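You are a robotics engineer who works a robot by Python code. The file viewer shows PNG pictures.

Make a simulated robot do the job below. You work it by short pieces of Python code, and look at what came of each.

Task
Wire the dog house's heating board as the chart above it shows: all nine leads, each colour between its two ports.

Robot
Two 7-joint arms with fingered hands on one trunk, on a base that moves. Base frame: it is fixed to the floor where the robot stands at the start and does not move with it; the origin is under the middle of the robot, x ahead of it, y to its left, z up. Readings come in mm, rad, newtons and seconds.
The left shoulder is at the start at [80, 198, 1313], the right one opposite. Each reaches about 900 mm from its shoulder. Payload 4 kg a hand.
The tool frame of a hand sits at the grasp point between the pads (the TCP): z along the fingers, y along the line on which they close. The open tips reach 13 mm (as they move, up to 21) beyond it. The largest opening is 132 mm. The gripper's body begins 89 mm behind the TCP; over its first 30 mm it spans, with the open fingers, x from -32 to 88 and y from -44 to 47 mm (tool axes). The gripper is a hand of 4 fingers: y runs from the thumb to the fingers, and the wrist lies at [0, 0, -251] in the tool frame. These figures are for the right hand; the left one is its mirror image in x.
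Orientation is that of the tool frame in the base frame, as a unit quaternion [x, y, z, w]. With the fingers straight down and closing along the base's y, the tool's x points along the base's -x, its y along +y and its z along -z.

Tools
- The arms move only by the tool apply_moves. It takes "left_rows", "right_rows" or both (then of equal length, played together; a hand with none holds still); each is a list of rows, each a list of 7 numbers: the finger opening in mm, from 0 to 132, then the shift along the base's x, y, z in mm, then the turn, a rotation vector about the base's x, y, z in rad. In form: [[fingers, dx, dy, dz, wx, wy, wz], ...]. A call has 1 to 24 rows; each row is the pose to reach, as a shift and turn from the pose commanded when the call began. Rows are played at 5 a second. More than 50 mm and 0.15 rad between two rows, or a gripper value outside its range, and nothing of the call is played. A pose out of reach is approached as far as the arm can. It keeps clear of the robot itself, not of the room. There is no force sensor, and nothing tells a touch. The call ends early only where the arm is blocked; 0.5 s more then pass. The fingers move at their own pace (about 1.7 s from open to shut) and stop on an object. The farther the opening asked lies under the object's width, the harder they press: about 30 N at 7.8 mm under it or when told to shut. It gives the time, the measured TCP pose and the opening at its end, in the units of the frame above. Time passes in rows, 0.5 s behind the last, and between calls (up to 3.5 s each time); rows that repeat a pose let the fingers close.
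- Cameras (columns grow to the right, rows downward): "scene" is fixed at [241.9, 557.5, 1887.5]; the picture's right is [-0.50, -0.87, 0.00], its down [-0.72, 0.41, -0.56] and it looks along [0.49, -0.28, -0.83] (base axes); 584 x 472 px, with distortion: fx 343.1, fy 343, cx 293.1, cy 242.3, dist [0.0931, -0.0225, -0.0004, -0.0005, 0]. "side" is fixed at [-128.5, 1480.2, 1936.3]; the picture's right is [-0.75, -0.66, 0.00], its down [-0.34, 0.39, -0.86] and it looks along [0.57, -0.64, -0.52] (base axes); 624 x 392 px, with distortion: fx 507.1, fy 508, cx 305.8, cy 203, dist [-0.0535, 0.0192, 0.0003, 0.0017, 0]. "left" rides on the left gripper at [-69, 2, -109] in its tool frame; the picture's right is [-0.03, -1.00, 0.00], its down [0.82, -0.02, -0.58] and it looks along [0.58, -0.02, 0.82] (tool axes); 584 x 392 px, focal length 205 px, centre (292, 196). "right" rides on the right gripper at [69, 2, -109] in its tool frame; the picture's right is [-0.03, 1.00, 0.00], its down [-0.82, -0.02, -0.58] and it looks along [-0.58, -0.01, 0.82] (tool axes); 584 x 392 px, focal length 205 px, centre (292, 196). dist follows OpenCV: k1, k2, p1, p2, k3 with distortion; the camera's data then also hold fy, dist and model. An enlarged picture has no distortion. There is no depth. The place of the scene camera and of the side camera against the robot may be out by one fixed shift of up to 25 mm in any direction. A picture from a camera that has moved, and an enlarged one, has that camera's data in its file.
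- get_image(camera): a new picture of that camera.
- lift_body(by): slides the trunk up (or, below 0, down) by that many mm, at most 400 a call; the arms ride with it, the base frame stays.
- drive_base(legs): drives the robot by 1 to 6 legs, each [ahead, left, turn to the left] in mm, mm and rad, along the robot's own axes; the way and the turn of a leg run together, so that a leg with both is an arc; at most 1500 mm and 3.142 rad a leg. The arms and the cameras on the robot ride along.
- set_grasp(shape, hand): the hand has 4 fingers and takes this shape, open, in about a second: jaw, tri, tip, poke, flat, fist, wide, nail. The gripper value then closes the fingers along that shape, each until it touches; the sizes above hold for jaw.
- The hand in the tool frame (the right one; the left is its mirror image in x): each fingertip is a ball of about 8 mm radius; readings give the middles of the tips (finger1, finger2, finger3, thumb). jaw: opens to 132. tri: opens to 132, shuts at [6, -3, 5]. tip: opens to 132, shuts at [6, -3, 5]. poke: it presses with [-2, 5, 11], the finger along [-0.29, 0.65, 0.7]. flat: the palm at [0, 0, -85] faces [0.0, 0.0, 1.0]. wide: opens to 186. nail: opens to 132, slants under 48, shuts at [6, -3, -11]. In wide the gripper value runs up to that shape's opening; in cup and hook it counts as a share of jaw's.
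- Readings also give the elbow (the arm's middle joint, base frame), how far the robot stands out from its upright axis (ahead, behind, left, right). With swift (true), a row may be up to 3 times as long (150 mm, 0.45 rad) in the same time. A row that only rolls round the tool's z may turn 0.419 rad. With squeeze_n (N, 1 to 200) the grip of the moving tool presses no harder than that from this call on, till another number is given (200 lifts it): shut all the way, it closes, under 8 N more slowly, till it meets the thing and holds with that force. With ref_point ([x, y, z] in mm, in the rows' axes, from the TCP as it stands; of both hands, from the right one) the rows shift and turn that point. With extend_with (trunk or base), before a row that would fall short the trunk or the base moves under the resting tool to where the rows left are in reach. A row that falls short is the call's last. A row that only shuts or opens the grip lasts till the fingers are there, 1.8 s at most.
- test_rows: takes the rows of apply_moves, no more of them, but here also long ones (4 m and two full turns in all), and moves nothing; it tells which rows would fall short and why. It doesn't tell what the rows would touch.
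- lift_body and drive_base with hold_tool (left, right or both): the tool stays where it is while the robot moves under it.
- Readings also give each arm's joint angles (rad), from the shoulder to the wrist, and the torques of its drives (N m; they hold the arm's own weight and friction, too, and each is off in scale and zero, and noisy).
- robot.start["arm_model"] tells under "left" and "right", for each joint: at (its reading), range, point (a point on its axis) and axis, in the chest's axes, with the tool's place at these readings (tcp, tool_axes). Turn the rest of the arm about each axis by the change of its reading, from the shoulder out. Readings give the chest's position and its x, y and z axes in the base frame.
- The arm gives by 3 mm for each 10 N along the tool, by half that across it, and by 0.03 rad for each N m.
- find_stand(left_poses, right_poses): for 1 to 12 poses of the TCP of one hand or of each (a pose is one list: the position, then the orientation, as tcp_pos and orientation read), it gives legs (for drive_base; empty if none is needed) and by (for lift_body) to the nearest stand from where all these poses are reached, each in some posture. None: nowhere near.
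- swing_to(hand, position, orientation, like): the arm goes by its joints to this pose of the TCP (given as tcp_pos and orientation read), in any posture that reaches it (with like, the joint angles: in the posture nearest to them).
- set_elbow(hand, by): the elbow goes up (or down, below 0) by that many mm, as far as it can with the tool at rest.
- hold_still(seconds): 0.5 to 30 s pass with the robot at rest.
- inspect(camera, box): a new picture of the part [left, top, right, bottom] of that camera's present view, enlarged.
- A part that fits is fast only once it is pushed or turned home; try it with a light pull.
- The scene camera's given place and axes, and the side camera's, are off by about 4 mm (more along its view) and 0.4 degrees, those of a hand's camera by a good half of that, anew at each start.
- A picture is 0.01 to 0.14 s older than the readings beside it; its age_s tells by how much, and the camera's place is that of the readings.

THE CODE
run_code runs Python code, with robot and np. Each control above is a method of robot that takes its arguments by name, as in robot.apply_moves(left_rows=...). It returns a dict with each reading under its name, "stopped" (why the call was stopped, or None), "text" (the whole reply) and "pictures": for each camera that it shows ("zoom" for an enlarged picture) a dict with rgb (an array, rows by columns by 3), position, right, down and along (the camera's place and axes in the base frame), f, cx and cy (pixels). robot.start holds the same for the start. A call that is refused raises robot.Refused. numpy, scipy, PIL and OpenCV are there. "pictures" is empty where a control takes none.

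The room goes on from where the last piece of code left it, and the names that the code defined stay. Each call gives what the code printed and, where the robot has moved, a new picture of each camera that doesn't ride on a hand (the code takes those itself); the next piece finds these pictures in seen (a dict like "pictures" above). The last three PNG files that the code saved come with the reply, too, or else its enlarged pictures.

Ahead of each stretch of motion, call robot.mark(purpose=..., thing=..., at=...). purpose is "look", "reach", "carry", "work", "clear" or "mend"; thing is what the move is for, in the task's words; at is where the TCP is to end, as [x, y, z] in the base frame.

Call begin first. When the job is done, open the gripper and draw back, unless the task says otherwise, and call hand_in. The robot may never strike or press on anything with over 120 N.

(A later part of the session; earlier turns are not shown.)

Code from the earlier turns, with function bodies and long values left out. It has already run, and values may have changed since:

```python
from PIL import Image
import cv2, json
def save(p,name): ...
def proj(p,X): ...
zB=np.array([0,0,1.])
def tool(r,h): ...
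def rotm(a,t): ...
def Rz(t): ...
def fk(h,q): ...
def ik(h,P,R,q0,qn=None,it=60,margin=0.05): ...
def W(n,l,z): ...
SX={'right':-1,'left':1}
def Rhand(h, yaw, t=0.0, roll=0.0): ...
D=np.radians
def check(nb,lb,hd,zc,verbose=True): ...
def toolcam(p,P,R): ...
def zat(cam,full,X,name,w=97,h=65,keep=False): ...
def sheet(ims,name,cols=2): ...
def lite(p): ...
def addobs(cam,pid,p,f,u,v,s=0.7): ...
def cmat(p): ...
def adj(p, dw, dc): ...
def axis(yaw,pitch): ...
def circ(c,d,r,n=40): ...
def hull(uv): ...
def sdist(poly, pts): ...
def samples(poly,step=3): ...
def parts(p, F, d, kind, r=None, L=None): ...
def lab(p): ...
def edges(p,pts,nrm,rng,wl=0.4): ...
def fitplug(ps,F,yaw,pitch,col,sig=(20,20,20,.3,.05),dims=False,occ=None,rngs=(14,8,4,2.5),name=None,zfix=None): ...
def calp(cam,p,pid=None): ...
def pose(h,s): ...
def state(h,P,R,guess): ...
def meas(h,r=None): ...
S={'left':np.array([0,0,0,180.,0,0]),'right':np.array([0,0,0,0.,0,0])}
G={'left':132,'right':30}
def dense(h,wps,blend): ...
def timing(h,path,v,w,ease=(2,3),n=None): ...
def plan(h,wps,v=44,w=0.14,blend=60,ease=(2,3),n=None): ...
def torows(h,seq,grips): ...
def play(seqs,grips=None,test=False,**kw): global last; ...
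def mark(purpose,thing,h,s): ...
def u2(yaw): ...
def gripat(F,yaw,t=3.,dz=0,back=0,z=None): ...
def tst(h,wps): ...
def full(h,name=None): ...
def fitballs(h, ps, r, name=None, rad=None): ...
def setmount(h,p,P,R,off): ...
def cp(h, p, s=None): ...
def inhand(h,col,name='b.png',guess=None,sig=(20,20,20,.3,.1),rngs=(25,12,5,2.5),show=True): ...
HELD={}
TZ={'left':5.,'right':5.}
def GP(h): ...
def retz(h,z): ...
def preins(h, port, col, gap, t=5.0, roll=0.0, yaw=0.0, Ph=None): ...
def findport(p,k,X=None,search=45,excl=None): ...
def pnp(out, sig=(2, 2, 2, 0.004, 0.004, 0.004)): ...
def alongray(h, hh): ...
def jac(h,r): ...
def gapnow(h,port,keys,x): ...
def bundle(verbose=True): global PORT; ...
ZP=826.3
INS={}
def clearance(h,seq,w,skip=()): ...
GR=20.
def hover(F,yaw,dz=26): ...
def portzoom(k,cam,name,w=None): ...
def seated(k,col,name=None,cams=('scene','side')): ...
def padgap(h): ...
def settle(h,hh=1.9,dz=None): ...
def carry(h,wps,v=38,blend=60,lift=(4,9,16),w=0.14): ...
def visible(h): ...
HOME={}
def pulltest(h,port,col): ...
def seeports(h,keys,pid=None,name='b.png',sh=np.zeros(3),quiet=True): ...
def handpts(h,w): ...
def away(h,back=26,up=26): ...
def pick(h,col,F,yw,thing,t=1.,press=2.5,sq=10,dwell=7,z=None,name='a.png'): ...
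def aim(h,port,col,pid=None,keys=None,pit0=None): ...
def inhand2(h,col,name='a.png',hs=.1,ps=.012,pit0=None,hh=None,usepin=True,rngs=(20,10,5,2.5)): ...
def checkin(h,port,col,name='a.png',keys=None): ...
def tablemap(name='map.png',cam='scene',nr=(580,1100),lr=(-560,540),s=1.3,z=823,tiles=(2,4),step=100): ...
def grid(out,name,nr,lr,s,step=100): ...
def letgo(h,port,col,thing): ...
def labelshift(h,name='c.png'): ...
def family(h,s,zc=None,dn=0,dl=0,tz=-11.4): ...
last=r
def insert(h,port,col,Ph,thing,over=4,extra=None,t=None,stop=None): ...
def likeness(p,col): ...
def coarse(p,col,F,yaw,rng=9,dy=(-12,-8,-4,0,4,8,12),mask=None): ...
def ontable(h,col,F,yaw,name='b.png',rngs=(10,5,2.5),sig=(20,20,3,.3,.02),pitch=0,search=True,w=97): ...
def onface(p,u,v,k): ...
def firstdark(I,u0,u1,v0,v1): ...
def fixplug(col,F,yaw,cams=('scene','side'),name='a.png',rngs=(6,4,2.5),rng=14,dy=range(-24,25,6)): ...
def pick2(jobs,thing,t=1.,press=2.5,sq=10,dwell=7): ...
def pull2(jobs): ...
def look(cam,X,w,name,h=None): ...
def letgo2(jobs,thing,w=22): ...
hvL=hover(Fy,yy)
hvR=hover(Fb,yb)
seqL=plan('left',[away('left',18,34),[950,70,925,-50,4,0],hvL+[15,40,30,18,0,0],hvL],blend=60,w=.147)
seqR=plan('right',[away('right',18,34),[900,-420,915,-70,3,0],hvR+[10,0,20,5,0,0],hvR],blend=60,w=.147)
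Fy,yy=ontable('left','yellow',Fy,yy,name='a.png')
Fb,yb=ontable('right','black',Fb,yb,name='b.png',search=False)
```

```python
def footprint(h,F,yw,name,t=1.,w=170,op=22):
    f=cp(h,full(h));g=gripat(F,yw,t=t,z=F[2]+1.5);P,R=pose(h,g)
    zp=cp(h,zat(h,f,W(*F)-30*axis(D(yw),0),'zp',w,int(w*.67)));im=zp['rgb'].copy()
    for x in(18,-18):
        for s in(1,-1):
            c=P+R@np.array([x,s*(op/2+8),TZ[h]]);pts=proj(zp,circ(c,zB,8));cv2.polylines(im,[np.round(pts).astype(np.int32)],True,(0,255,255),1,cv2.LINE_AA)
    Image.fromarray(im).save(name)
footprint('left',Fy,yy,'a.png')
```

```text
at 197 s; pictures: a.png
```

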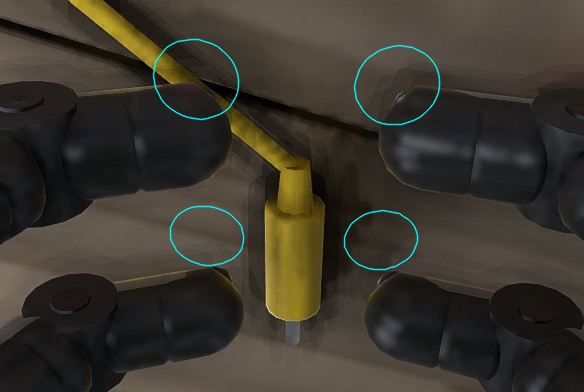

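```python
_lk=likeness
def likeness(p,col):
    if col=='black':
        I=lab(p);return np.clip((1.5-(I[...,2]-128))/1.5,0,1)*np.clip((130-I[...,0])/30,0,1)
    return _lk(p,col)
Fb,yb=ontable('right','black',Fb,yb,name='b.png',rngs=(5,3,2.5))
t=-6
HELD['left']=(GP('left')+np.array([SX['left']*GR,0,2.0]),np.array([SX['left']*np.cos(D(t)),0,np.sin(D(t))]))
for t in(-5,-3,0,3):
    print(t);clearance('left',[preins('left','INPROBE','yellow',-16,t=t)],22)
HELD['right']=(GP('right')+np.array([SX['right']*GR,0,2.0]),np.array([SX['right']*1.,0,.03]))
for t,ro in((5,30),(5,35),(7,35),(9,25),(9,30),(9,0),(12,0)):
    print(t,ro);clearance('right',[preins('right','T_SPARE','black',-10,t=t,roll=ro)],22)
for t,ro in((9,0),(10,0),(12,0),(5,-20),(5,-25),(9,-20)):
    print('L_POWER',t,ro);clearance('right',[preins('right','L_POWER','black',-10,t=t,roll=ro)],22)
```

```text
plug front [ 735.73 -440.17  828.  ] yaw,pitch [-153.02   -0.27] 153 0.15
-5
clear: {'device': (-0.9, 'palm', 0), 'board': (8.1, 'link6', 0), 'stub': (28.1, 'finger', 0)}
-3
clear: {'device': (0.6, 'palm', 0), 'board': (17.4, 'link6', 0), 'stub': (29.0, 'finger', 0)}
0
clear: {'device': (3.7, 'palm', 0), 'board': (25.3, 'box', 0), 'stub': (28.2, 'finger', 0)}
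3
clear: {'device': (7.4, 'palm', 0), 'board': (30.5, 'box', 0), 'stub': (27.4, 'finger', 0)}
5 30
clear: {'device': (4.5, 'box', 0), 'board': (35.6, 'box', 0), 'stub': (9.8, 'link6', 0), 'plug': (1.7, 'palm', 0)}
5 35
clear: {'device': (7.2, 'link6', 0), 'board': (35.6, 'box', 0), 'stub': (5.2, 'link6', 0), 'plug': (10.5, 'palm', 0)}
7 35
clear: {'device': (9.3, 'box', 0), 'board': (39.1, 'box', 0), 'stub': (12.6, 'link6', 0), 'plug': (10.4, 'palm', 0)}
9 25
clear: {'device': (2.6, 'box', 0), 'stub': (31.5, 'link6', 0), 'plug': (-3.6, 'palm', 0)}
9 30
clear: {'device': (7.8, 'box', 0), 'stub': (24.3, 'link6', 0), 'plug': (2.3, 'palm', 0)}
9 0
clear: {'device': (1.0, 'box', 0), 'stub': (-2.1, 'link6', 0), 'plug': (-17.5, 'ring', 0)}
12 0
clear: {'device': (6.3, 'box', 0), 'stub': (5.1, 'link6', 0), 'plug': (-12.6, 'ring', 0)}
L_POWER 9 0
clear: {'device': (1.1, 'box', 0), 'stub': (15.1, 'link6', 0)}
L_POWER 10 0
clear: {'device': (2.9, 'box', 0), 'stub': (18.3, 'link6', 0)}
L_POWER 12 0
clear: {'device': (6.4, 'box', 0), 'stub': (24.5, 'link6', 0)}
L_POWER 5 -20
clear: {'device': (-5.3, 'box', 0), 'board': (35.7, 'box', 0), 'stub': (21.4, 'link6', 0)}
L_POWER 5 -25
clear: {'device': (-5.1, 'box', 0), 'board': (35.7, 'box', 0), 'stub': (16.6, 'link6', 0), 'plug': (26.8, 'link6', 0)}
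L_POWER 9 -20
clear: {'device': (2.5, 'box', 0), 'stub': (30.2, 'link6', 0)}
at 197 s; pictures: b.png
```

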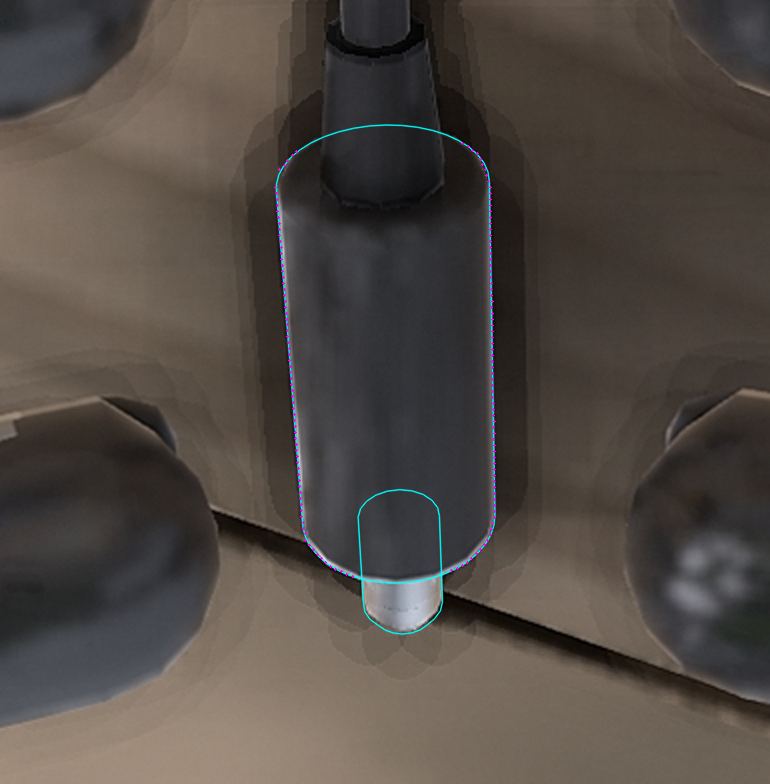

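```python
def pick2(jobs,thing,sq=10,dwell=7):
    # jobs: hand -> (colour, front, yaw, tilt)
    gs={h:gripat(F,yw,t=t,z=F[2]+1.5+36*max(0,np.sin(D(t)))-(2.5 if t>=0 else 2.2)) for h,(col,F,yw,t) in jobs.items()}
    n=max(len(plan(h,[g],v=14,ease=(1,2))) for h,g in gs.items())
    h0=list(jobs)[0];mark('reach',thing,h0,gs[h0]);seqs={};gr={}
    for h,g in gs.items():
        down=plan(h,[g],v=14,ease=(1,2),n=n);seqs[h]=np.vstack([down]+[down[-1:]]*(dwell+1));gr[h]=[G[h]]*(n+1)+[0]*dwell
    r=play(seqs,gr,squeeze_n=sq)
    if r['stopped']: return False
    for (h,(col,F,yw,t)),nm in zip(jobs.items(),('a.png','b.png')):
        print(h,r[h+'_fingertips'],'pad gap',padgap(h))
        HELD[h]=(GP(h)+np.array([SX[h]*GR,0,2.0]),np.array([SX[h]*np.cos(D(t)),0,np.sin(D(t))+.005]))
        inhand2(h,col,nm,hs=.6,ps=.01,rngs=(25,12,5,2.5))
    return all(19<padgap(h)<25.3 for h in jobs)
g=gripat(Fy,yy,t=-5,z=Fy[2]-.7);r=play({'left':plan('left',[g],v=14,ease=(1,2))},test=True)
if 'every row' in r['text']:
    ok=pick2({'left':('yellow',Fy,yy,-5),'right':('black',Fb,yb,1)},'yellow lead and black lead');print(ok);full('left','c.png')
```

```text
3 rows; every row is in reach
left fingertips at the last pose, as now bent (base frame): [[894.0, 35.0, 828.0], [865.0, 16.0, 825.0], [886.0, -16.0, 825.0], [916.0, 4.0, 828.0]]
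t 200.9 left 11 rows; cmd [ 834.  -261.8  824.3 -164.    -5.     0. ] meas-cmd [ 1.4  0.5  4.1 -0.1  0.3 -0.3] grip 1.1 q [-0.716, 0.232, 0.723, 0.771, 0.628, -2.072, -3.026] elbow [ 599.  -60. 1057.]
t 200.9 right 11 rows; cmd [ 753.6 -431.1  827.6 -153.     1.     0. ] meas-cmd [ 0.8  0.6  1.1 -0.1 -0.1 -0.1] grip 2.3 q [0.281, -0.719, 1.445, 0.995, 0.737, -2.15, 1.562] elbow [ 481. -337. 1060.]
left [[-17.8, 10.4, -12.5], [17.6, 9.9, -12.2], [17.7, -13.5, -11.9], [-19.4, -1.6, -11.3]] pad gap 23.4
held g 20.63 y 0.35 h 1.85 dir [ 0.992  0.096 -0.082] | front [ 813.79 -265.14  822.32] yaw -169.52 pitch -0.29 | n 28+25 err 0.90
right [[18.3, 6.6, -10.8], [-18.5, 12.5, -10.7], [-18.2, -10.7, -11.1], [19.3, -8.5, -10.8]] pad gap 23.2
held g 19.62 y 0.36 h 1.86 dir [-0.998  0.061  0.031] | front [ 736.77 -441.38  825.5 ] yaw -149.55 pitch -0.79 | n 75+44 err 0.39
True
at 201 s; pictures: scene, side, a.png, b.png, c.png
```

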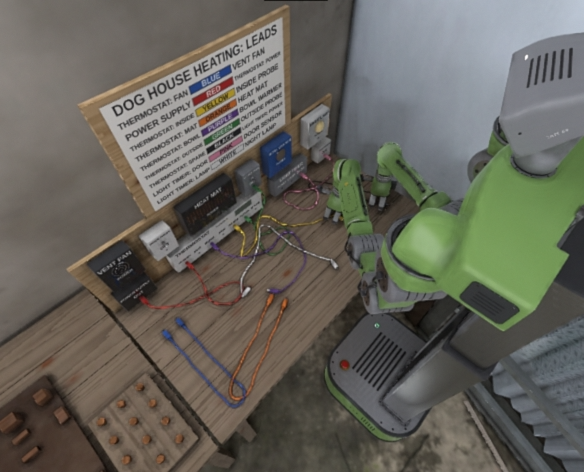

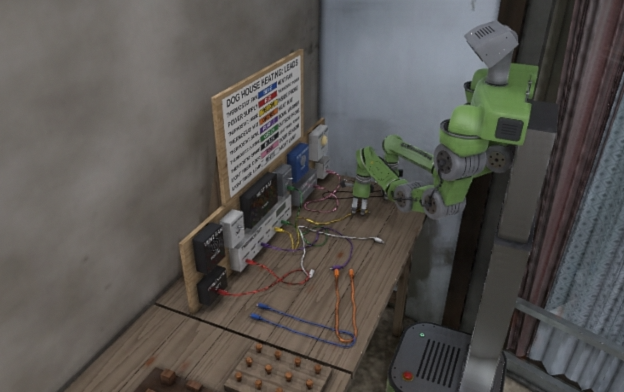

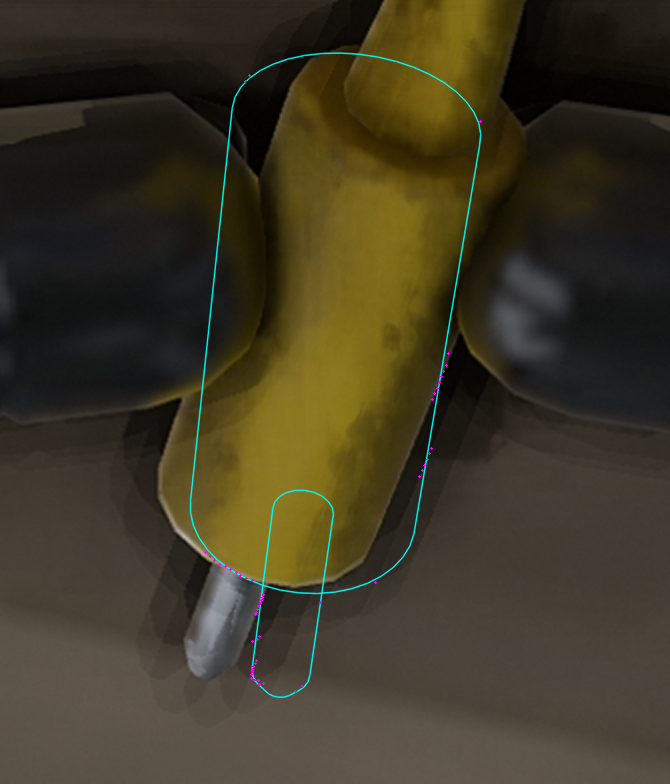

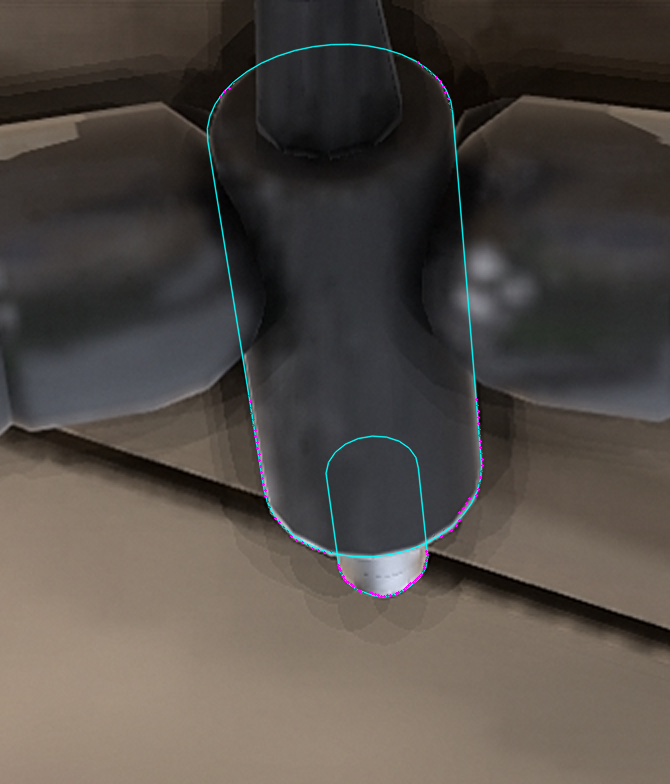

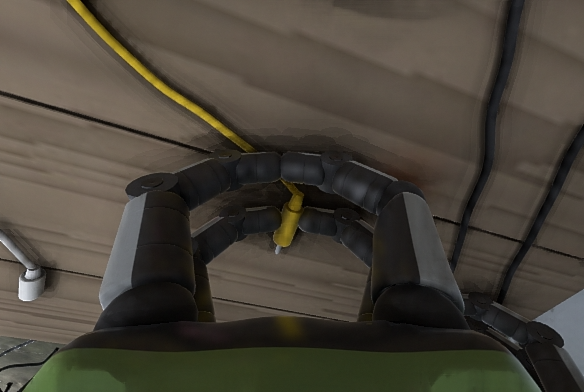

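```python
Ft,dt=HELD['left'];d=np.array([1,.33,-.08]);d/=np.linalg.norm(d);HELD['left']=(GP('left')+[0,-1.5,1.8]+21*d,d)
inhand2('left','yellow',None,hs=.3,rngs=(25,12,5,2.5))
s=S['left'].copy()
seq=carry('left',[s+[4,12,24,30,5,0]],lift=(4,9,15))
mark('carry','yellow lead','left',seq[-1]);r=play({'left':seq});print(r['left_fingertips'],padgap('left'))
inhand2('left','yellow','a.png',hs=.3,rngs=(25,12,5,2.5));full('left','c.png')
```

```text
held g 20.72 y -1.23 h 1.87 dir [ 0.96   0.271 -0.069] | front [ 813.81 -263.01  822.09] yaw -179.72 pitch -0.86 | n 91+77 err 0.31
t 203.2 left 9 rows; cmd [ 838.  -249.8  848.3 -134.     0.     0. ] meas-cmd [ 0.3  1.3 -0.6 -0.1  0.   0. ] grip 0.8 q [-0.651, 0.183, 0.88, 0.682, 0.759, -2.171, -2.498] elbow [ 607.  -46. 1070.]
[[-17.8, 10.4, -12.5], [17.6, 9.9, -12.2], [17.7, -13.5, -11.9], [-19.4, -1.6, -11.3]] 23.4
held g 19.94 y -0.74 h 1.89 dir [ 0.973  0.221 -0.062] | front [ 821.9  -261.19  847.61] yaw -146.79 pitch 3.57 | n 93+76 err 0.35
at 203 s; pictures: scene, side, a.png, c.png
```

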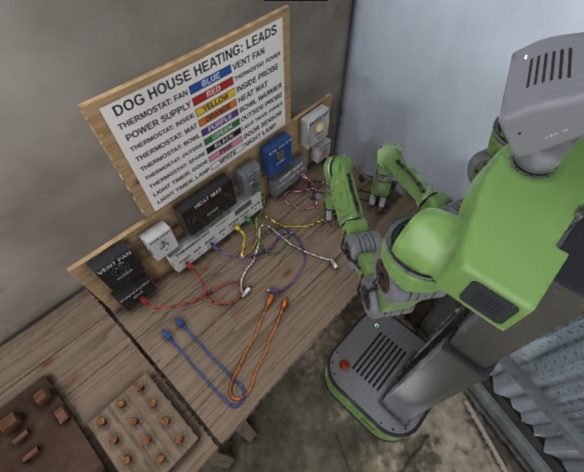

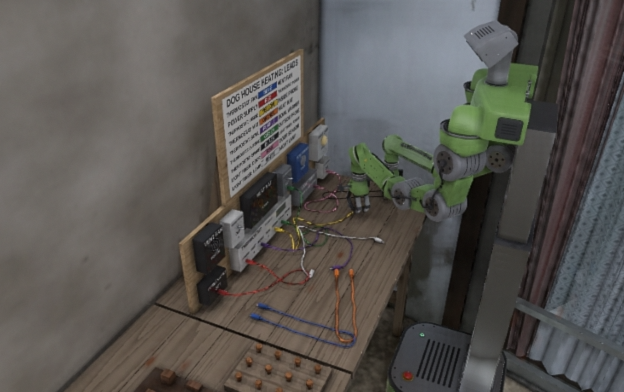

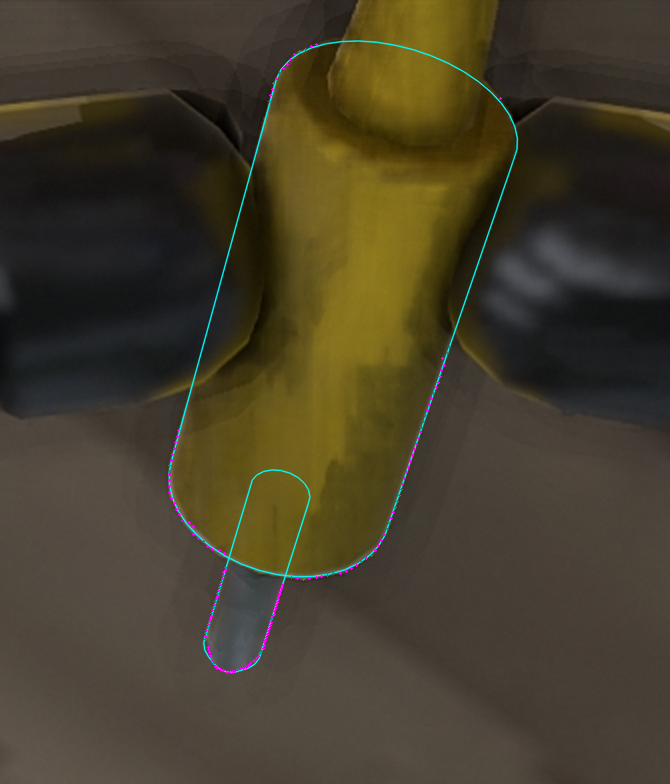

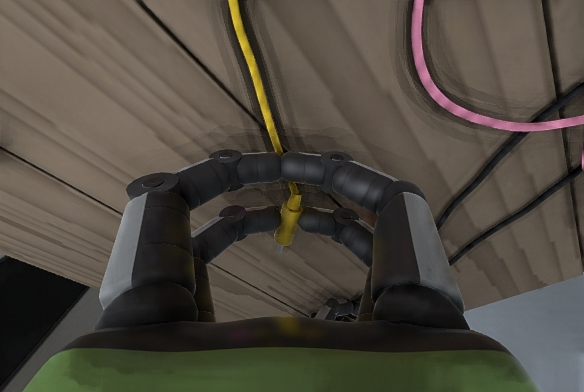

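```python
piL=preins('left','INPROBE','yellow',16,t=3,yaw=9);piR=preins('right','T_SPARE','black',13,t=7,roll=35,yaw=-3);print(piL,piR)
seqL=plan('left',[[850,-150,925,-110,2,0],[865,70,940,-70,2,0],[835,310,950,-25,3,0],[960,322,985,5,3,0],piL],blend=70,v=42)
seqR=carry('right',[[790,-410,905,-130,2,0],[880,-260,925,-70,4,8],[965,-85,890,-12,7,30],piR],blend=70,v=42)
print(len(seqL),len(seqR));clearance('left',seqL,6);clearance('right',seqR,6)
play({'left':seqL,'right':seqR},test=True);
```

```text
[1027.915  309.112  982.563    9.       3.       0.   ] [1035.474  -51.699  862.541   -3.       7.      35.   ]
21 25
clear: {'device': (26.2, 'box', 20), 'stub': (32.6, 'finger', 20)}
clear: {'device': (29.0, 'box', 24), 'plug': (14.9, 'palm', 24)}
25 rows; every row is in reach
left fingertips at the last pose, as now bent (base frame): [[862.0, 578.0, 982.0], [894.0, 593.0, 984.0], [884.0, 614.0, 984.0], [855.0, 588.0, 982.0]]
right fingertips at the last pose, as now bent (base frame): [[968.0, 259.0, 863.0], [1002.0, 270.0, 870.0], [1007.0, 252.0, 856.0], [970.0, 248.0, 855.0]]
at 203 s; pictures: scene, side
```

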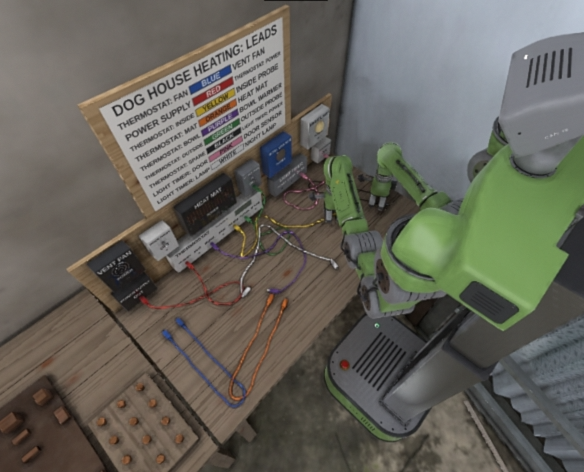

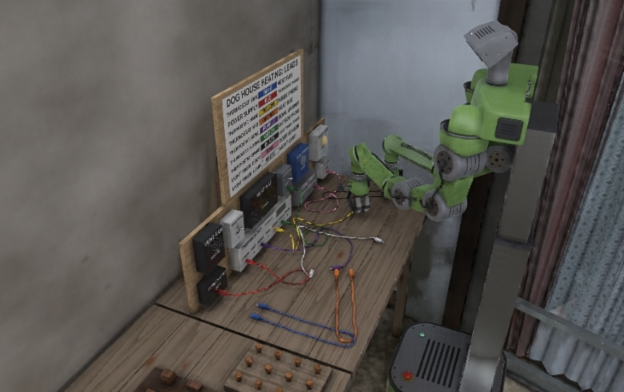

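```python
seqR=carry('right',[[790,-410,905,-130,2,0],[880,-260,925,-70,4,8],[965,-85,890,-12,7,30],piR],blend=70,v=45,w=.145);print(len(seqR))
seqL=plan('left',[[850,-150,925,-110,2,0],[865,70,940,-70,2,0],[835,310,950,-25,3,0],[960,322,985,5,3,0],piL],blend=70,v=42,n=24)
mark('carry','yellow lead and black lead','left',piL)
r=play({'left':seqL,'right':seqR});print(padgap('right'),padgap('left'))
def aim2(jobs):
    out={};ims=[];zs=[]
    for h,(port,col,pid) in jobs.items():
        out[h]=aim(h,port,col,pid);ims.append(np.array(Image.open('hand.png')));zs.append(np.array(Image.open('a.png')))
    sheet(ims,'c.png',len(ims));sheet(zs,'a.png',len(zs));return out
PH=aim2({'left':('INPROBE','yellow','l9'),'right':('T_SPARE','black','r3')})
tablemap('map.png','side')
Image.open('c.png').save('c.png');Image.open('a.png').save('a.png')
```

```text
24
STOPPED stopped in row 4 (right hand): the arm was blocked; the commanded pose is now the measured one t: 204.3
left_tcp_pos: [875.8, 59.9, 863.6]
left_orientation: [-0.582, 0.813, -0.002, -0.007]
left_grip_width: 0.7
left_shape: nail
left_fingertips: [[-17.8, 10.4, -12.5], [17.6, 9.9, -12.2], [17.7, -13.5, -11.9], [-19.4, -1.6, -11.3]]
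left_joint angles: [-0.59, 0.075, 1.037, 0.702, 0.845, -2.285, -2.349]
left_joint torques: [-0.07, 16.65, 10.41, 5.64, -0.19, -0.3, 0.01]
left_elbow: [580.8, 149.1, 1075.3]
right_tcp_pos: [862.0, -174.1, 825.2]
right_orientation: [0.926, 0.377, -0.009, 0.002]
right_grip_width: 2.1
right_shape: nail
right_fingertips: [[18.3, 6.6, -10.8], [-18.5, 12.5, -10.7], [-18.2, -10.7, -11.1], [19.3, -8.5, -10.8]]
right_joint angles: [0.284, -0.73, 1.47, 0.995, 0.749, -2.175, 1.573]
right_joint torques: [0.81, 6.57, 10.76, 7.13, 0.1, -0.03, 0.1]
right_elbow: [558.3, -175.9, 1063.8]
left joints allow a turn about the tool's z of: [0.698, -5.585]
right joints allow a turn about the tool's z of: [0.0, -5.061]
trunk travel left (down, up): [-697.0, 143.0]
robot x, y, heading: [392.3, -11.0, 0.294]
stands out: [547.0, 275.0, 289.0, 366.0]
chest position: [396.1, -13.9, 1288.0]
chest axes: [[0.9548, 0.2973, -0.0023], [-0.2973, 0.9548, 0.0019], [0.0028, -0.0011, 1.0]]
stopped in row 4 (right hand): the arm was blocked; the commanded pose is now the measured one
t 204.3 left 24 rows; cmd [1027.9  309.1  982.6    9.     3.     0. ] meas-cmd [-184.7 -528.1 -107.3 -135.2   -2.2   -0.3] grip 0.7 q [-0.59, 0.075, 1.037, 0.702, 0.845, -2.285, -2.349] elbow [ 599.  -31. 1075.]
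t 204.3 right 24 rows; cmd [1035.5  -51.7  862.5   -3.     7.    35. ] meas-cmd [-280.7 -380.1  -25.6 -150.1   -6.   -35.2] grip 2.1 q [0.284, -0.73, 1.47, 0.995, 0.749, -2.175, 1.573] elbow [ 480. -335. 1064.]
23.2 23.4
held g 19.92 y -0.66 h 2.00 dir [ 0.977  0.208 -0.057] | front [1047.69  308.72  982.71] yaw -3.06 pitch 6.19 | n 91+77 err 0.41
ports seen [] missed ['T_FAN', 'INPROBE']
Traceback (most recent call last):
  File "code104", line 10, in <module>
    PH=aim2({'left':('INPROBE','yellow','l9'),'right':('T_SPARE','black','r3')})
  File "code104", line 8, in aim2
    out[h]=aim(h,port,col,pid);ims.append(np.array(Image.open('hand.png')));zs.append(np.array(Image.open('a.png')))
           ~~~^^^^^^^^^^^^^^^^
  File "code57", line 13, in aim
    o=seeports(h,keys or visible(h),pid,name=None);T=pnp(o);Ph=T(PORT[port])
                                                     ~~~^^^
  File "code40", line 32, in pnp
    c0=next(iter(out.values()))[0]['position']
       ~~~~^^^^^^^^^^^^^^^^^^^^
StopIteration
at 209 s; pictures: scene, side, a.png, hand.png
```

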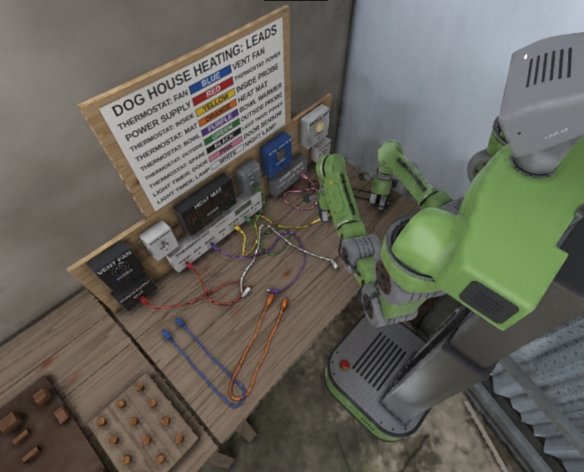

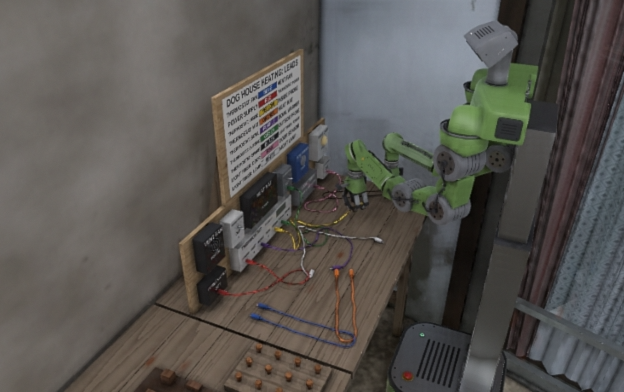

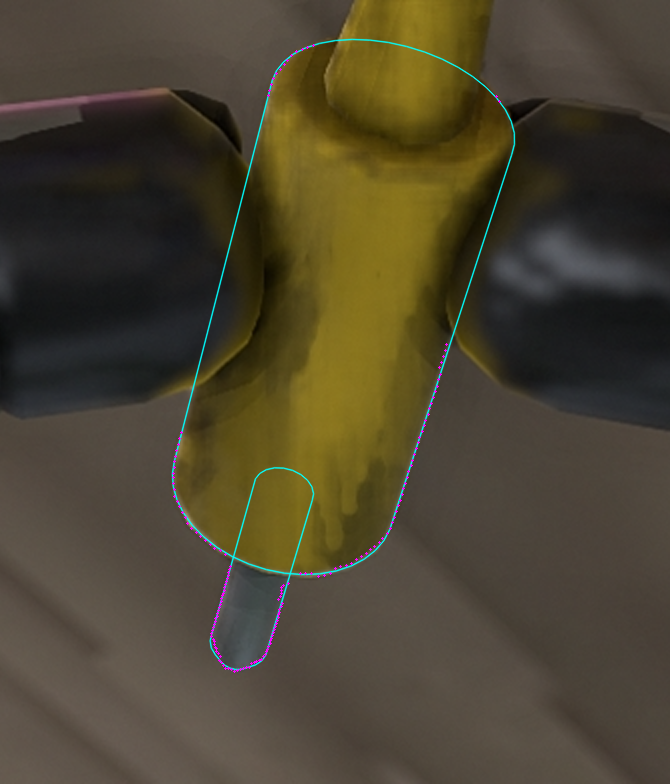

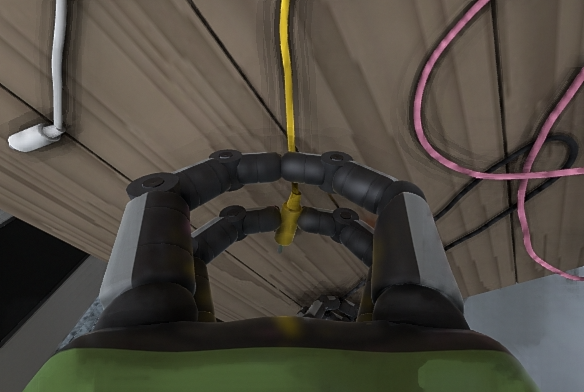

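```python
for h in S: S[h]=state(h,*tool(last,h),np.array([800,-300,850,-140,0,0.]))
print(S)
_play=play
def play(seqs,grips=None,test=False,**kw):
    s0={h:S[h].copy() for h in S};r=_play(seqs,grips,test,**kw)
    if not test and r['stopped']:
        for h in seqs:
            P,R=tool(r,h);i=np.argmin([np.linalg.norm(pose(h,s)[0]-P)+100*np.linalg.norm(pose(h,s)[1]-R) for s in seqs[h]]);S[h]=state(h,P,R,seqs[h][i])
        raise RuntimeError('stopped; state resynced %s'%S)
    return r
seqL=plan('left',[[852,-130,925,-105,2,0],[865,70,940,-70,2,0],[835,310,950,-25,3,0],[960,322,985,5,3,0],piL],blend=70,v=42,n=22)
seqR=plan('right',[[785,-420,856,-150,1,0],[850,-370,895,-125,2,0],[900,-250,925,-68,4,8],[965,-85,890,-12,7,30],piR],blend=60,v=45,w=.147)
print(len(seqL),len(seqR))
sh=W(452,-326,1313);print([int(np.linalg.norm(pose('right',s)[0]-251*pose('right',s)[1][:,2]-sh)) for s in np.vstack([S['right'],seqR])])
play({'left':seqL,'right':seqR},test=True);
```

```text
{'left': array([ 843.184, -219.013,  875.246, -126.196,    0.786,   -0.281]), 'right': array([ 754.725, -431.847,  836.925, -153.086,    1.042,   -0.177])}
22 21
[411, 416, 426, 436, 444, 448, 447, 445, 444, 443, 442, 442, 443, 445, 450, 459, 470, 486, 513, 559, 591, 605]
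22 rows; every row is in reach
left fingertips at the last pose, as now bent (base frame): [[861.0, 577.0, 981.0], [893.0, 592.0, 983.0], [883.0, 613.0, 983.0], [854.0, 587.0, 981.0]]
right fingertips at the last pose, as now bent (base frame): [[966.0, 259.0, 862.0], [1000.0, 270.0, 869.0], [1004.0, 252.0, 855.0], [968.0, 248.0, 853.0]]
at 214 s; pictures: scene, side
```

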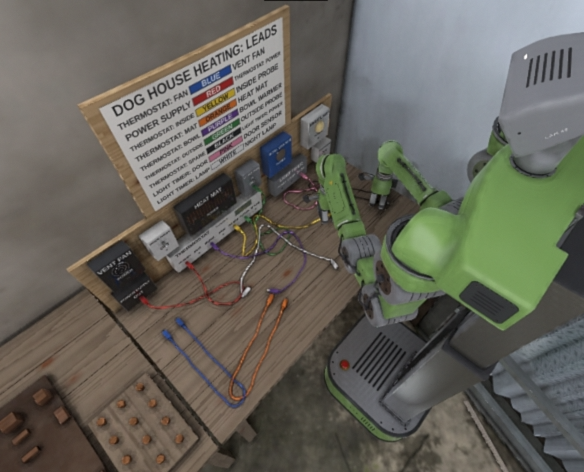

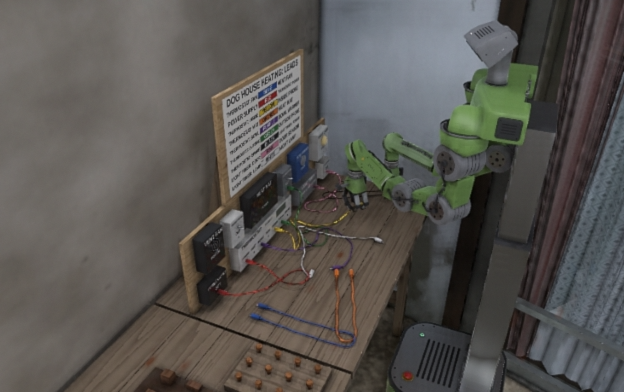

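```python
mark('carry','yellow lead and black lead','left',piL)
r=play({'left':seqL,'right':seqR});print(padgap('right'),padgap('left'))
PH=aim2({'left':('INPROBE','yellow','l9'),'right':('T_SPARE','black','r3')})
tablemap('map.png','side')
Image.open('c.png').save('c.png');Image.open('a.png').save('a.png')
```

```text
t 220.3 left 22 rows; cmd [1027.9  309.1  982.6    9.     3.     0. ] meas-cmd [-0.8  0.3  0.6 -0.1  0.1  0.5] grip 0.5 q [0.407, 0.757, 0.829, 0.168, 0.721, -2.098, -1.105] elbow [ 712.  181. 1204.]
t 220.3 right 22 rows; cmd [1035.5  -51.7  862.5   -3.     7.    35. ] meas-cmd [ 0.1  1.3 -1.  -0.2 -0.2  0. ] grip 1.7 q [-0.265, 0.475, 0.545, 0.59, 1.005, -1.553, -0.822] elbow [ 681. -264. 1080.]
23.2 21.5
held g 19.67 y -0.48 h 2.00 dir [ 0.986  0.159 -0.051] | front [1047.5   309.54  982.59] yaw -0.20 pitch 5.91 | n 84+74 err 0.26
ports seen ['T_FAN', 'INPROBE'] missed []
pnp shift [-0.74 -0.01 -0.36] turn [-0.006 -0.001  0.003] res px [ 0. -0. -0.  0.]
port [1076.88  307.4   984.23] layout [1077.55  307.58  984.51]
held g 16.32 y 0.38 h 1.52 dir [-0.998  0.052  0.039] | front [1051.93  -51.46  863.13] yaw -3.29 pitch 5.63 | n 50+45 err 0.90
ports seen ['T_MAT', 'T_FAN', 'T_SPARE'] missed ['HEATMAT']
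pnp shift [-0.12 -1.61  2.01] turn [ 0.001 -0.001  0.004] res px [ 0.   0.1 -0.  -0.2  0.   0. ]
port [1076.99  -52.98  866.55] layout [1077.18  -51.91  864.35]
at 220 s; pictures: scene, side, map.png, c.png, a.png
```

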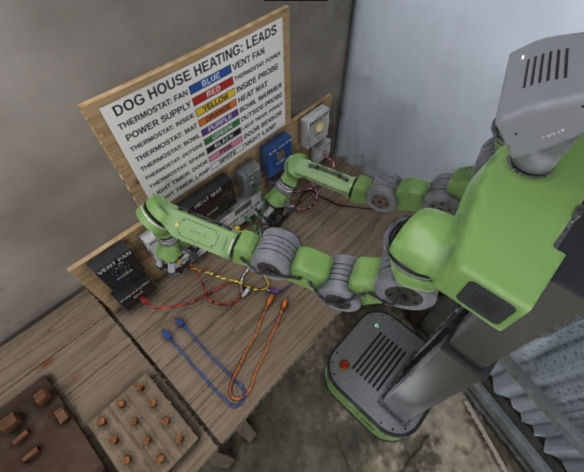

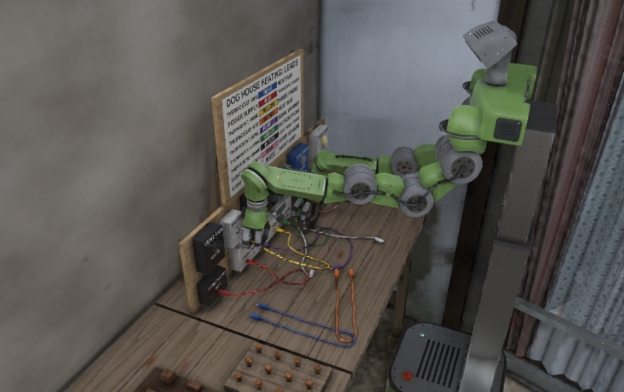

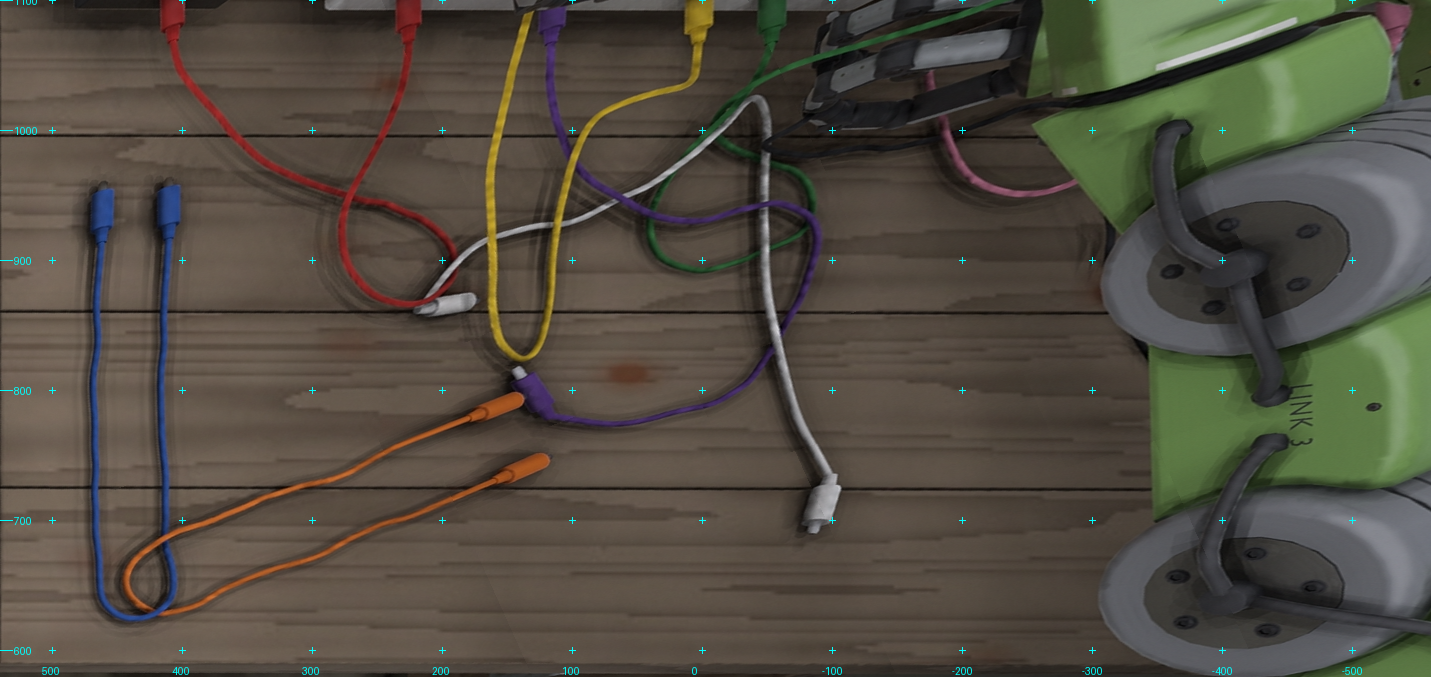

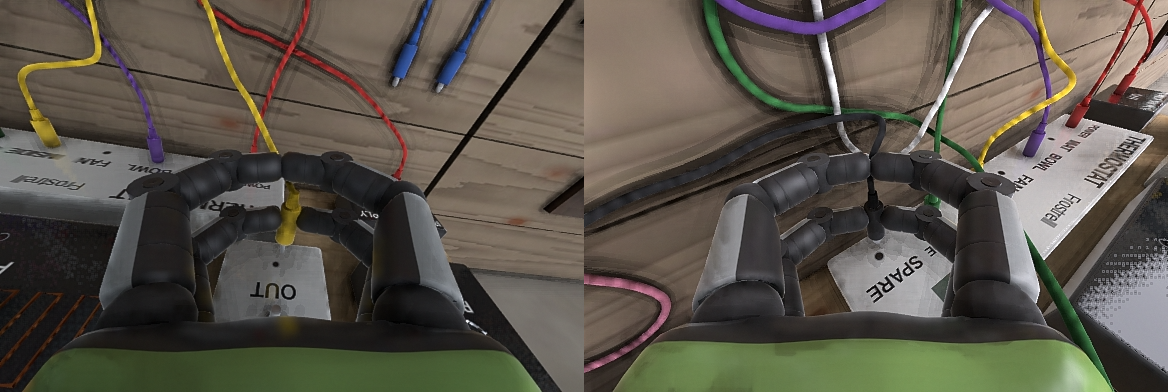

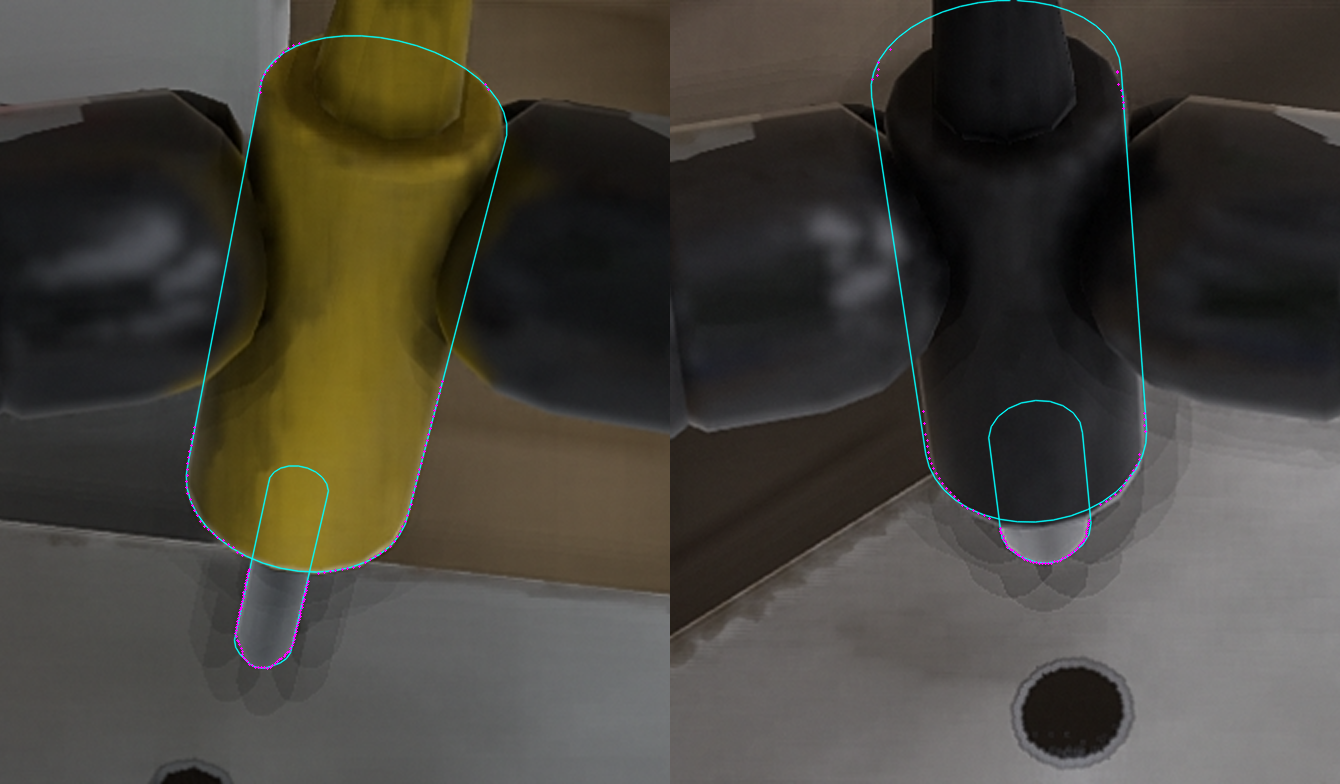

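```python
h='right';print(last['right_fingertips'])
d=np.array([-1,.05,.05]);d/=np.linalg.norm(d);HELD[h]=(GP(h)+[0,.4,4]+19.6*d,d)
inhand2(h,'black','a.png',hs=2,ps=.08,hh=4,rngs=(12,6,3,2.5));inhand2(h,'black','a.png',hs=2,ps=.08,hh=(HELD[h][0]-GP(h)-((HELD[h][0]-GP(h))@HELD[h][1])*HELD[h][1])[2],rngs=(5,3,2.5,2))
for t in(3,4,5):
    clearance('left',[preins('left','INPROBE','yellow',-15,t=t,yaw=9)],22)
```

```text
[[17.8, 5.4, -10.1], [-18.5, 12.5, -10.7], [-18.2, -10.7, -11.1], [19.3, -8.5, -10.8]]
held g 21.53 y 0.23 h 5.75 dir [-0.998  0.042  0.045] | front [1057.76  -49.61  859.87] yaw -3.56 pitch 4.97 | n 72+42 err 0.49
held g 21.84 y 0.21 h 6.14 dir [-0.998  0.042  0.04 ] | front [1058.12  -49.49  859.66] yaw -3.73 pitch 5.22 | n 71+42 err 0.44
clear: {'device': (2.7, 'palm', 0), 'board': (31.4, 'box', 0), 'stub': (26.5, 'finger', 0)}
clear: {'device': (3.7, 'finger', 0), 'board': (33.1, 'box', 0), 'stub': (26.2, 'finger', 0)}
clear: {'device': (3.8, 'finger', 0), 'board': (34.8, 'box', 0), 'stub': (26.0, 'finger', 0)}
at 220 s; pictures: a.png
```

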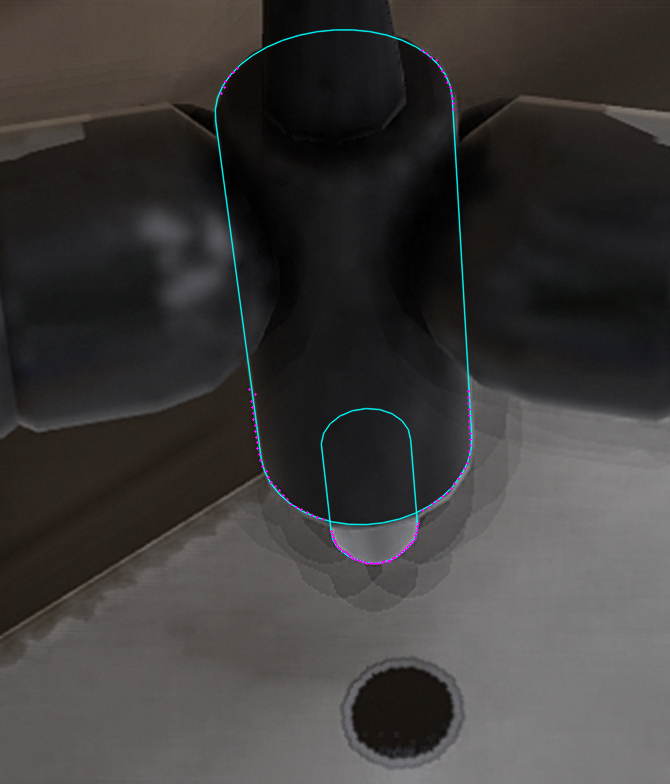

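```python
alongray('right',5.5);print(HELD['right'])
r=insert('right','T_SPARE','black',PH['right'],'black lead',t=5,extra=.4);print(padgap('right'))
inhand2('left','yellow',None)
r=insert('left','INPROBE','yellow',PH['left'],'yellow lead',t=3.5)
e=checkin('left','INPROBE','yellow','b.png')
f=cp('right',full('right'));P,R=pose('right',S['right']);save(zat('right',f,P+R@(GP('right')+[SX['right']*13,0,2]),'zp'),'a.png')
sheet(seated('T_SPARE','black')+seated('INPROBE','yellow'),'c.png',4)
```

```text
(array([-39.126,   1.142,  -5.041]), array([-0.998,  0.042,  0.04 ]))
gap 10.7 misalign 3.6 deg first step [ 3.9 -4.6  6.6  2.6 -2.   0. ]
clear: {'device': (4.3, 'box', 0), 'board': (38.8, 'box', 0), 'stub': (8.2, 'link6', 0), 'plug': (10.9, 'palm', 0)}
t 222.3 right 8 rows; cmd [1059.3  -56.3  871.2   -0.4    5.    35. ] meas-cmd [-6.7  0.3 -2.9 -0.1 -0.3  0.1] grip 1.6 q [-0.234, 0.705, 0.384, 0.438, 1.052, -1.567, -0.932] elbow [ 720. -261. 1114.]
[3.93, 33.95, 14.85, 9.78, 0.2, 2.05, 0.14] short of home by 2.7
23.2
held g 19.70 y -0.48 h 1.99 dir [ 0.986  0.158 -0.05 ] | front [1047.54  309.55  982.57] yaw -0.14 pitch 5.81 | n 82+73 err 0.22
gap 15.4 misalign 6.3 deg first step [ 8.4 -2.2  0.1  0.2  0.5  0. ]
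clear: {'device': (5.5, 'finger', 0), 'board': (34.2, 'box', 0), 'stub': (24.1, 'finger', 0)}
t 224.5 left 9 rows; cmd [1061.1  306.9  988.1    9.2    3.5    0. ] meas-cmd [-1.7 -1.9 -0.4 -0.3 -0.   0.2] grip 0.5 q [0.384, 0.99, 0.546, 0.157, 0.67, -1.998, -1.138] elbow [ 740.  187. 1227.]
[-0.45, 29.56, 11.64, 7.27, 0.18, 2.04, 0.01] short of home by -2.3
held g 16.79 y -0.40 h 1.98 dir [0.991 0.126 0.044] | front [1077.97  307.88  986.41] yaw 1.89 pitch 0.92 | n 61+0 err 0.28
ports seen ['T_MAT', 'T_FAN'] missed []
pnp shift [ 2.76 -0.12  0.53] turn [-0.002 -0.001  0.005] res px [-0.   0.2  0.  -0.2]
front to port (n,l,z): [ 2.32 -0.1  -1.34]
at 224 s; pictures: scene, side, b.png, a.png, c.png
```

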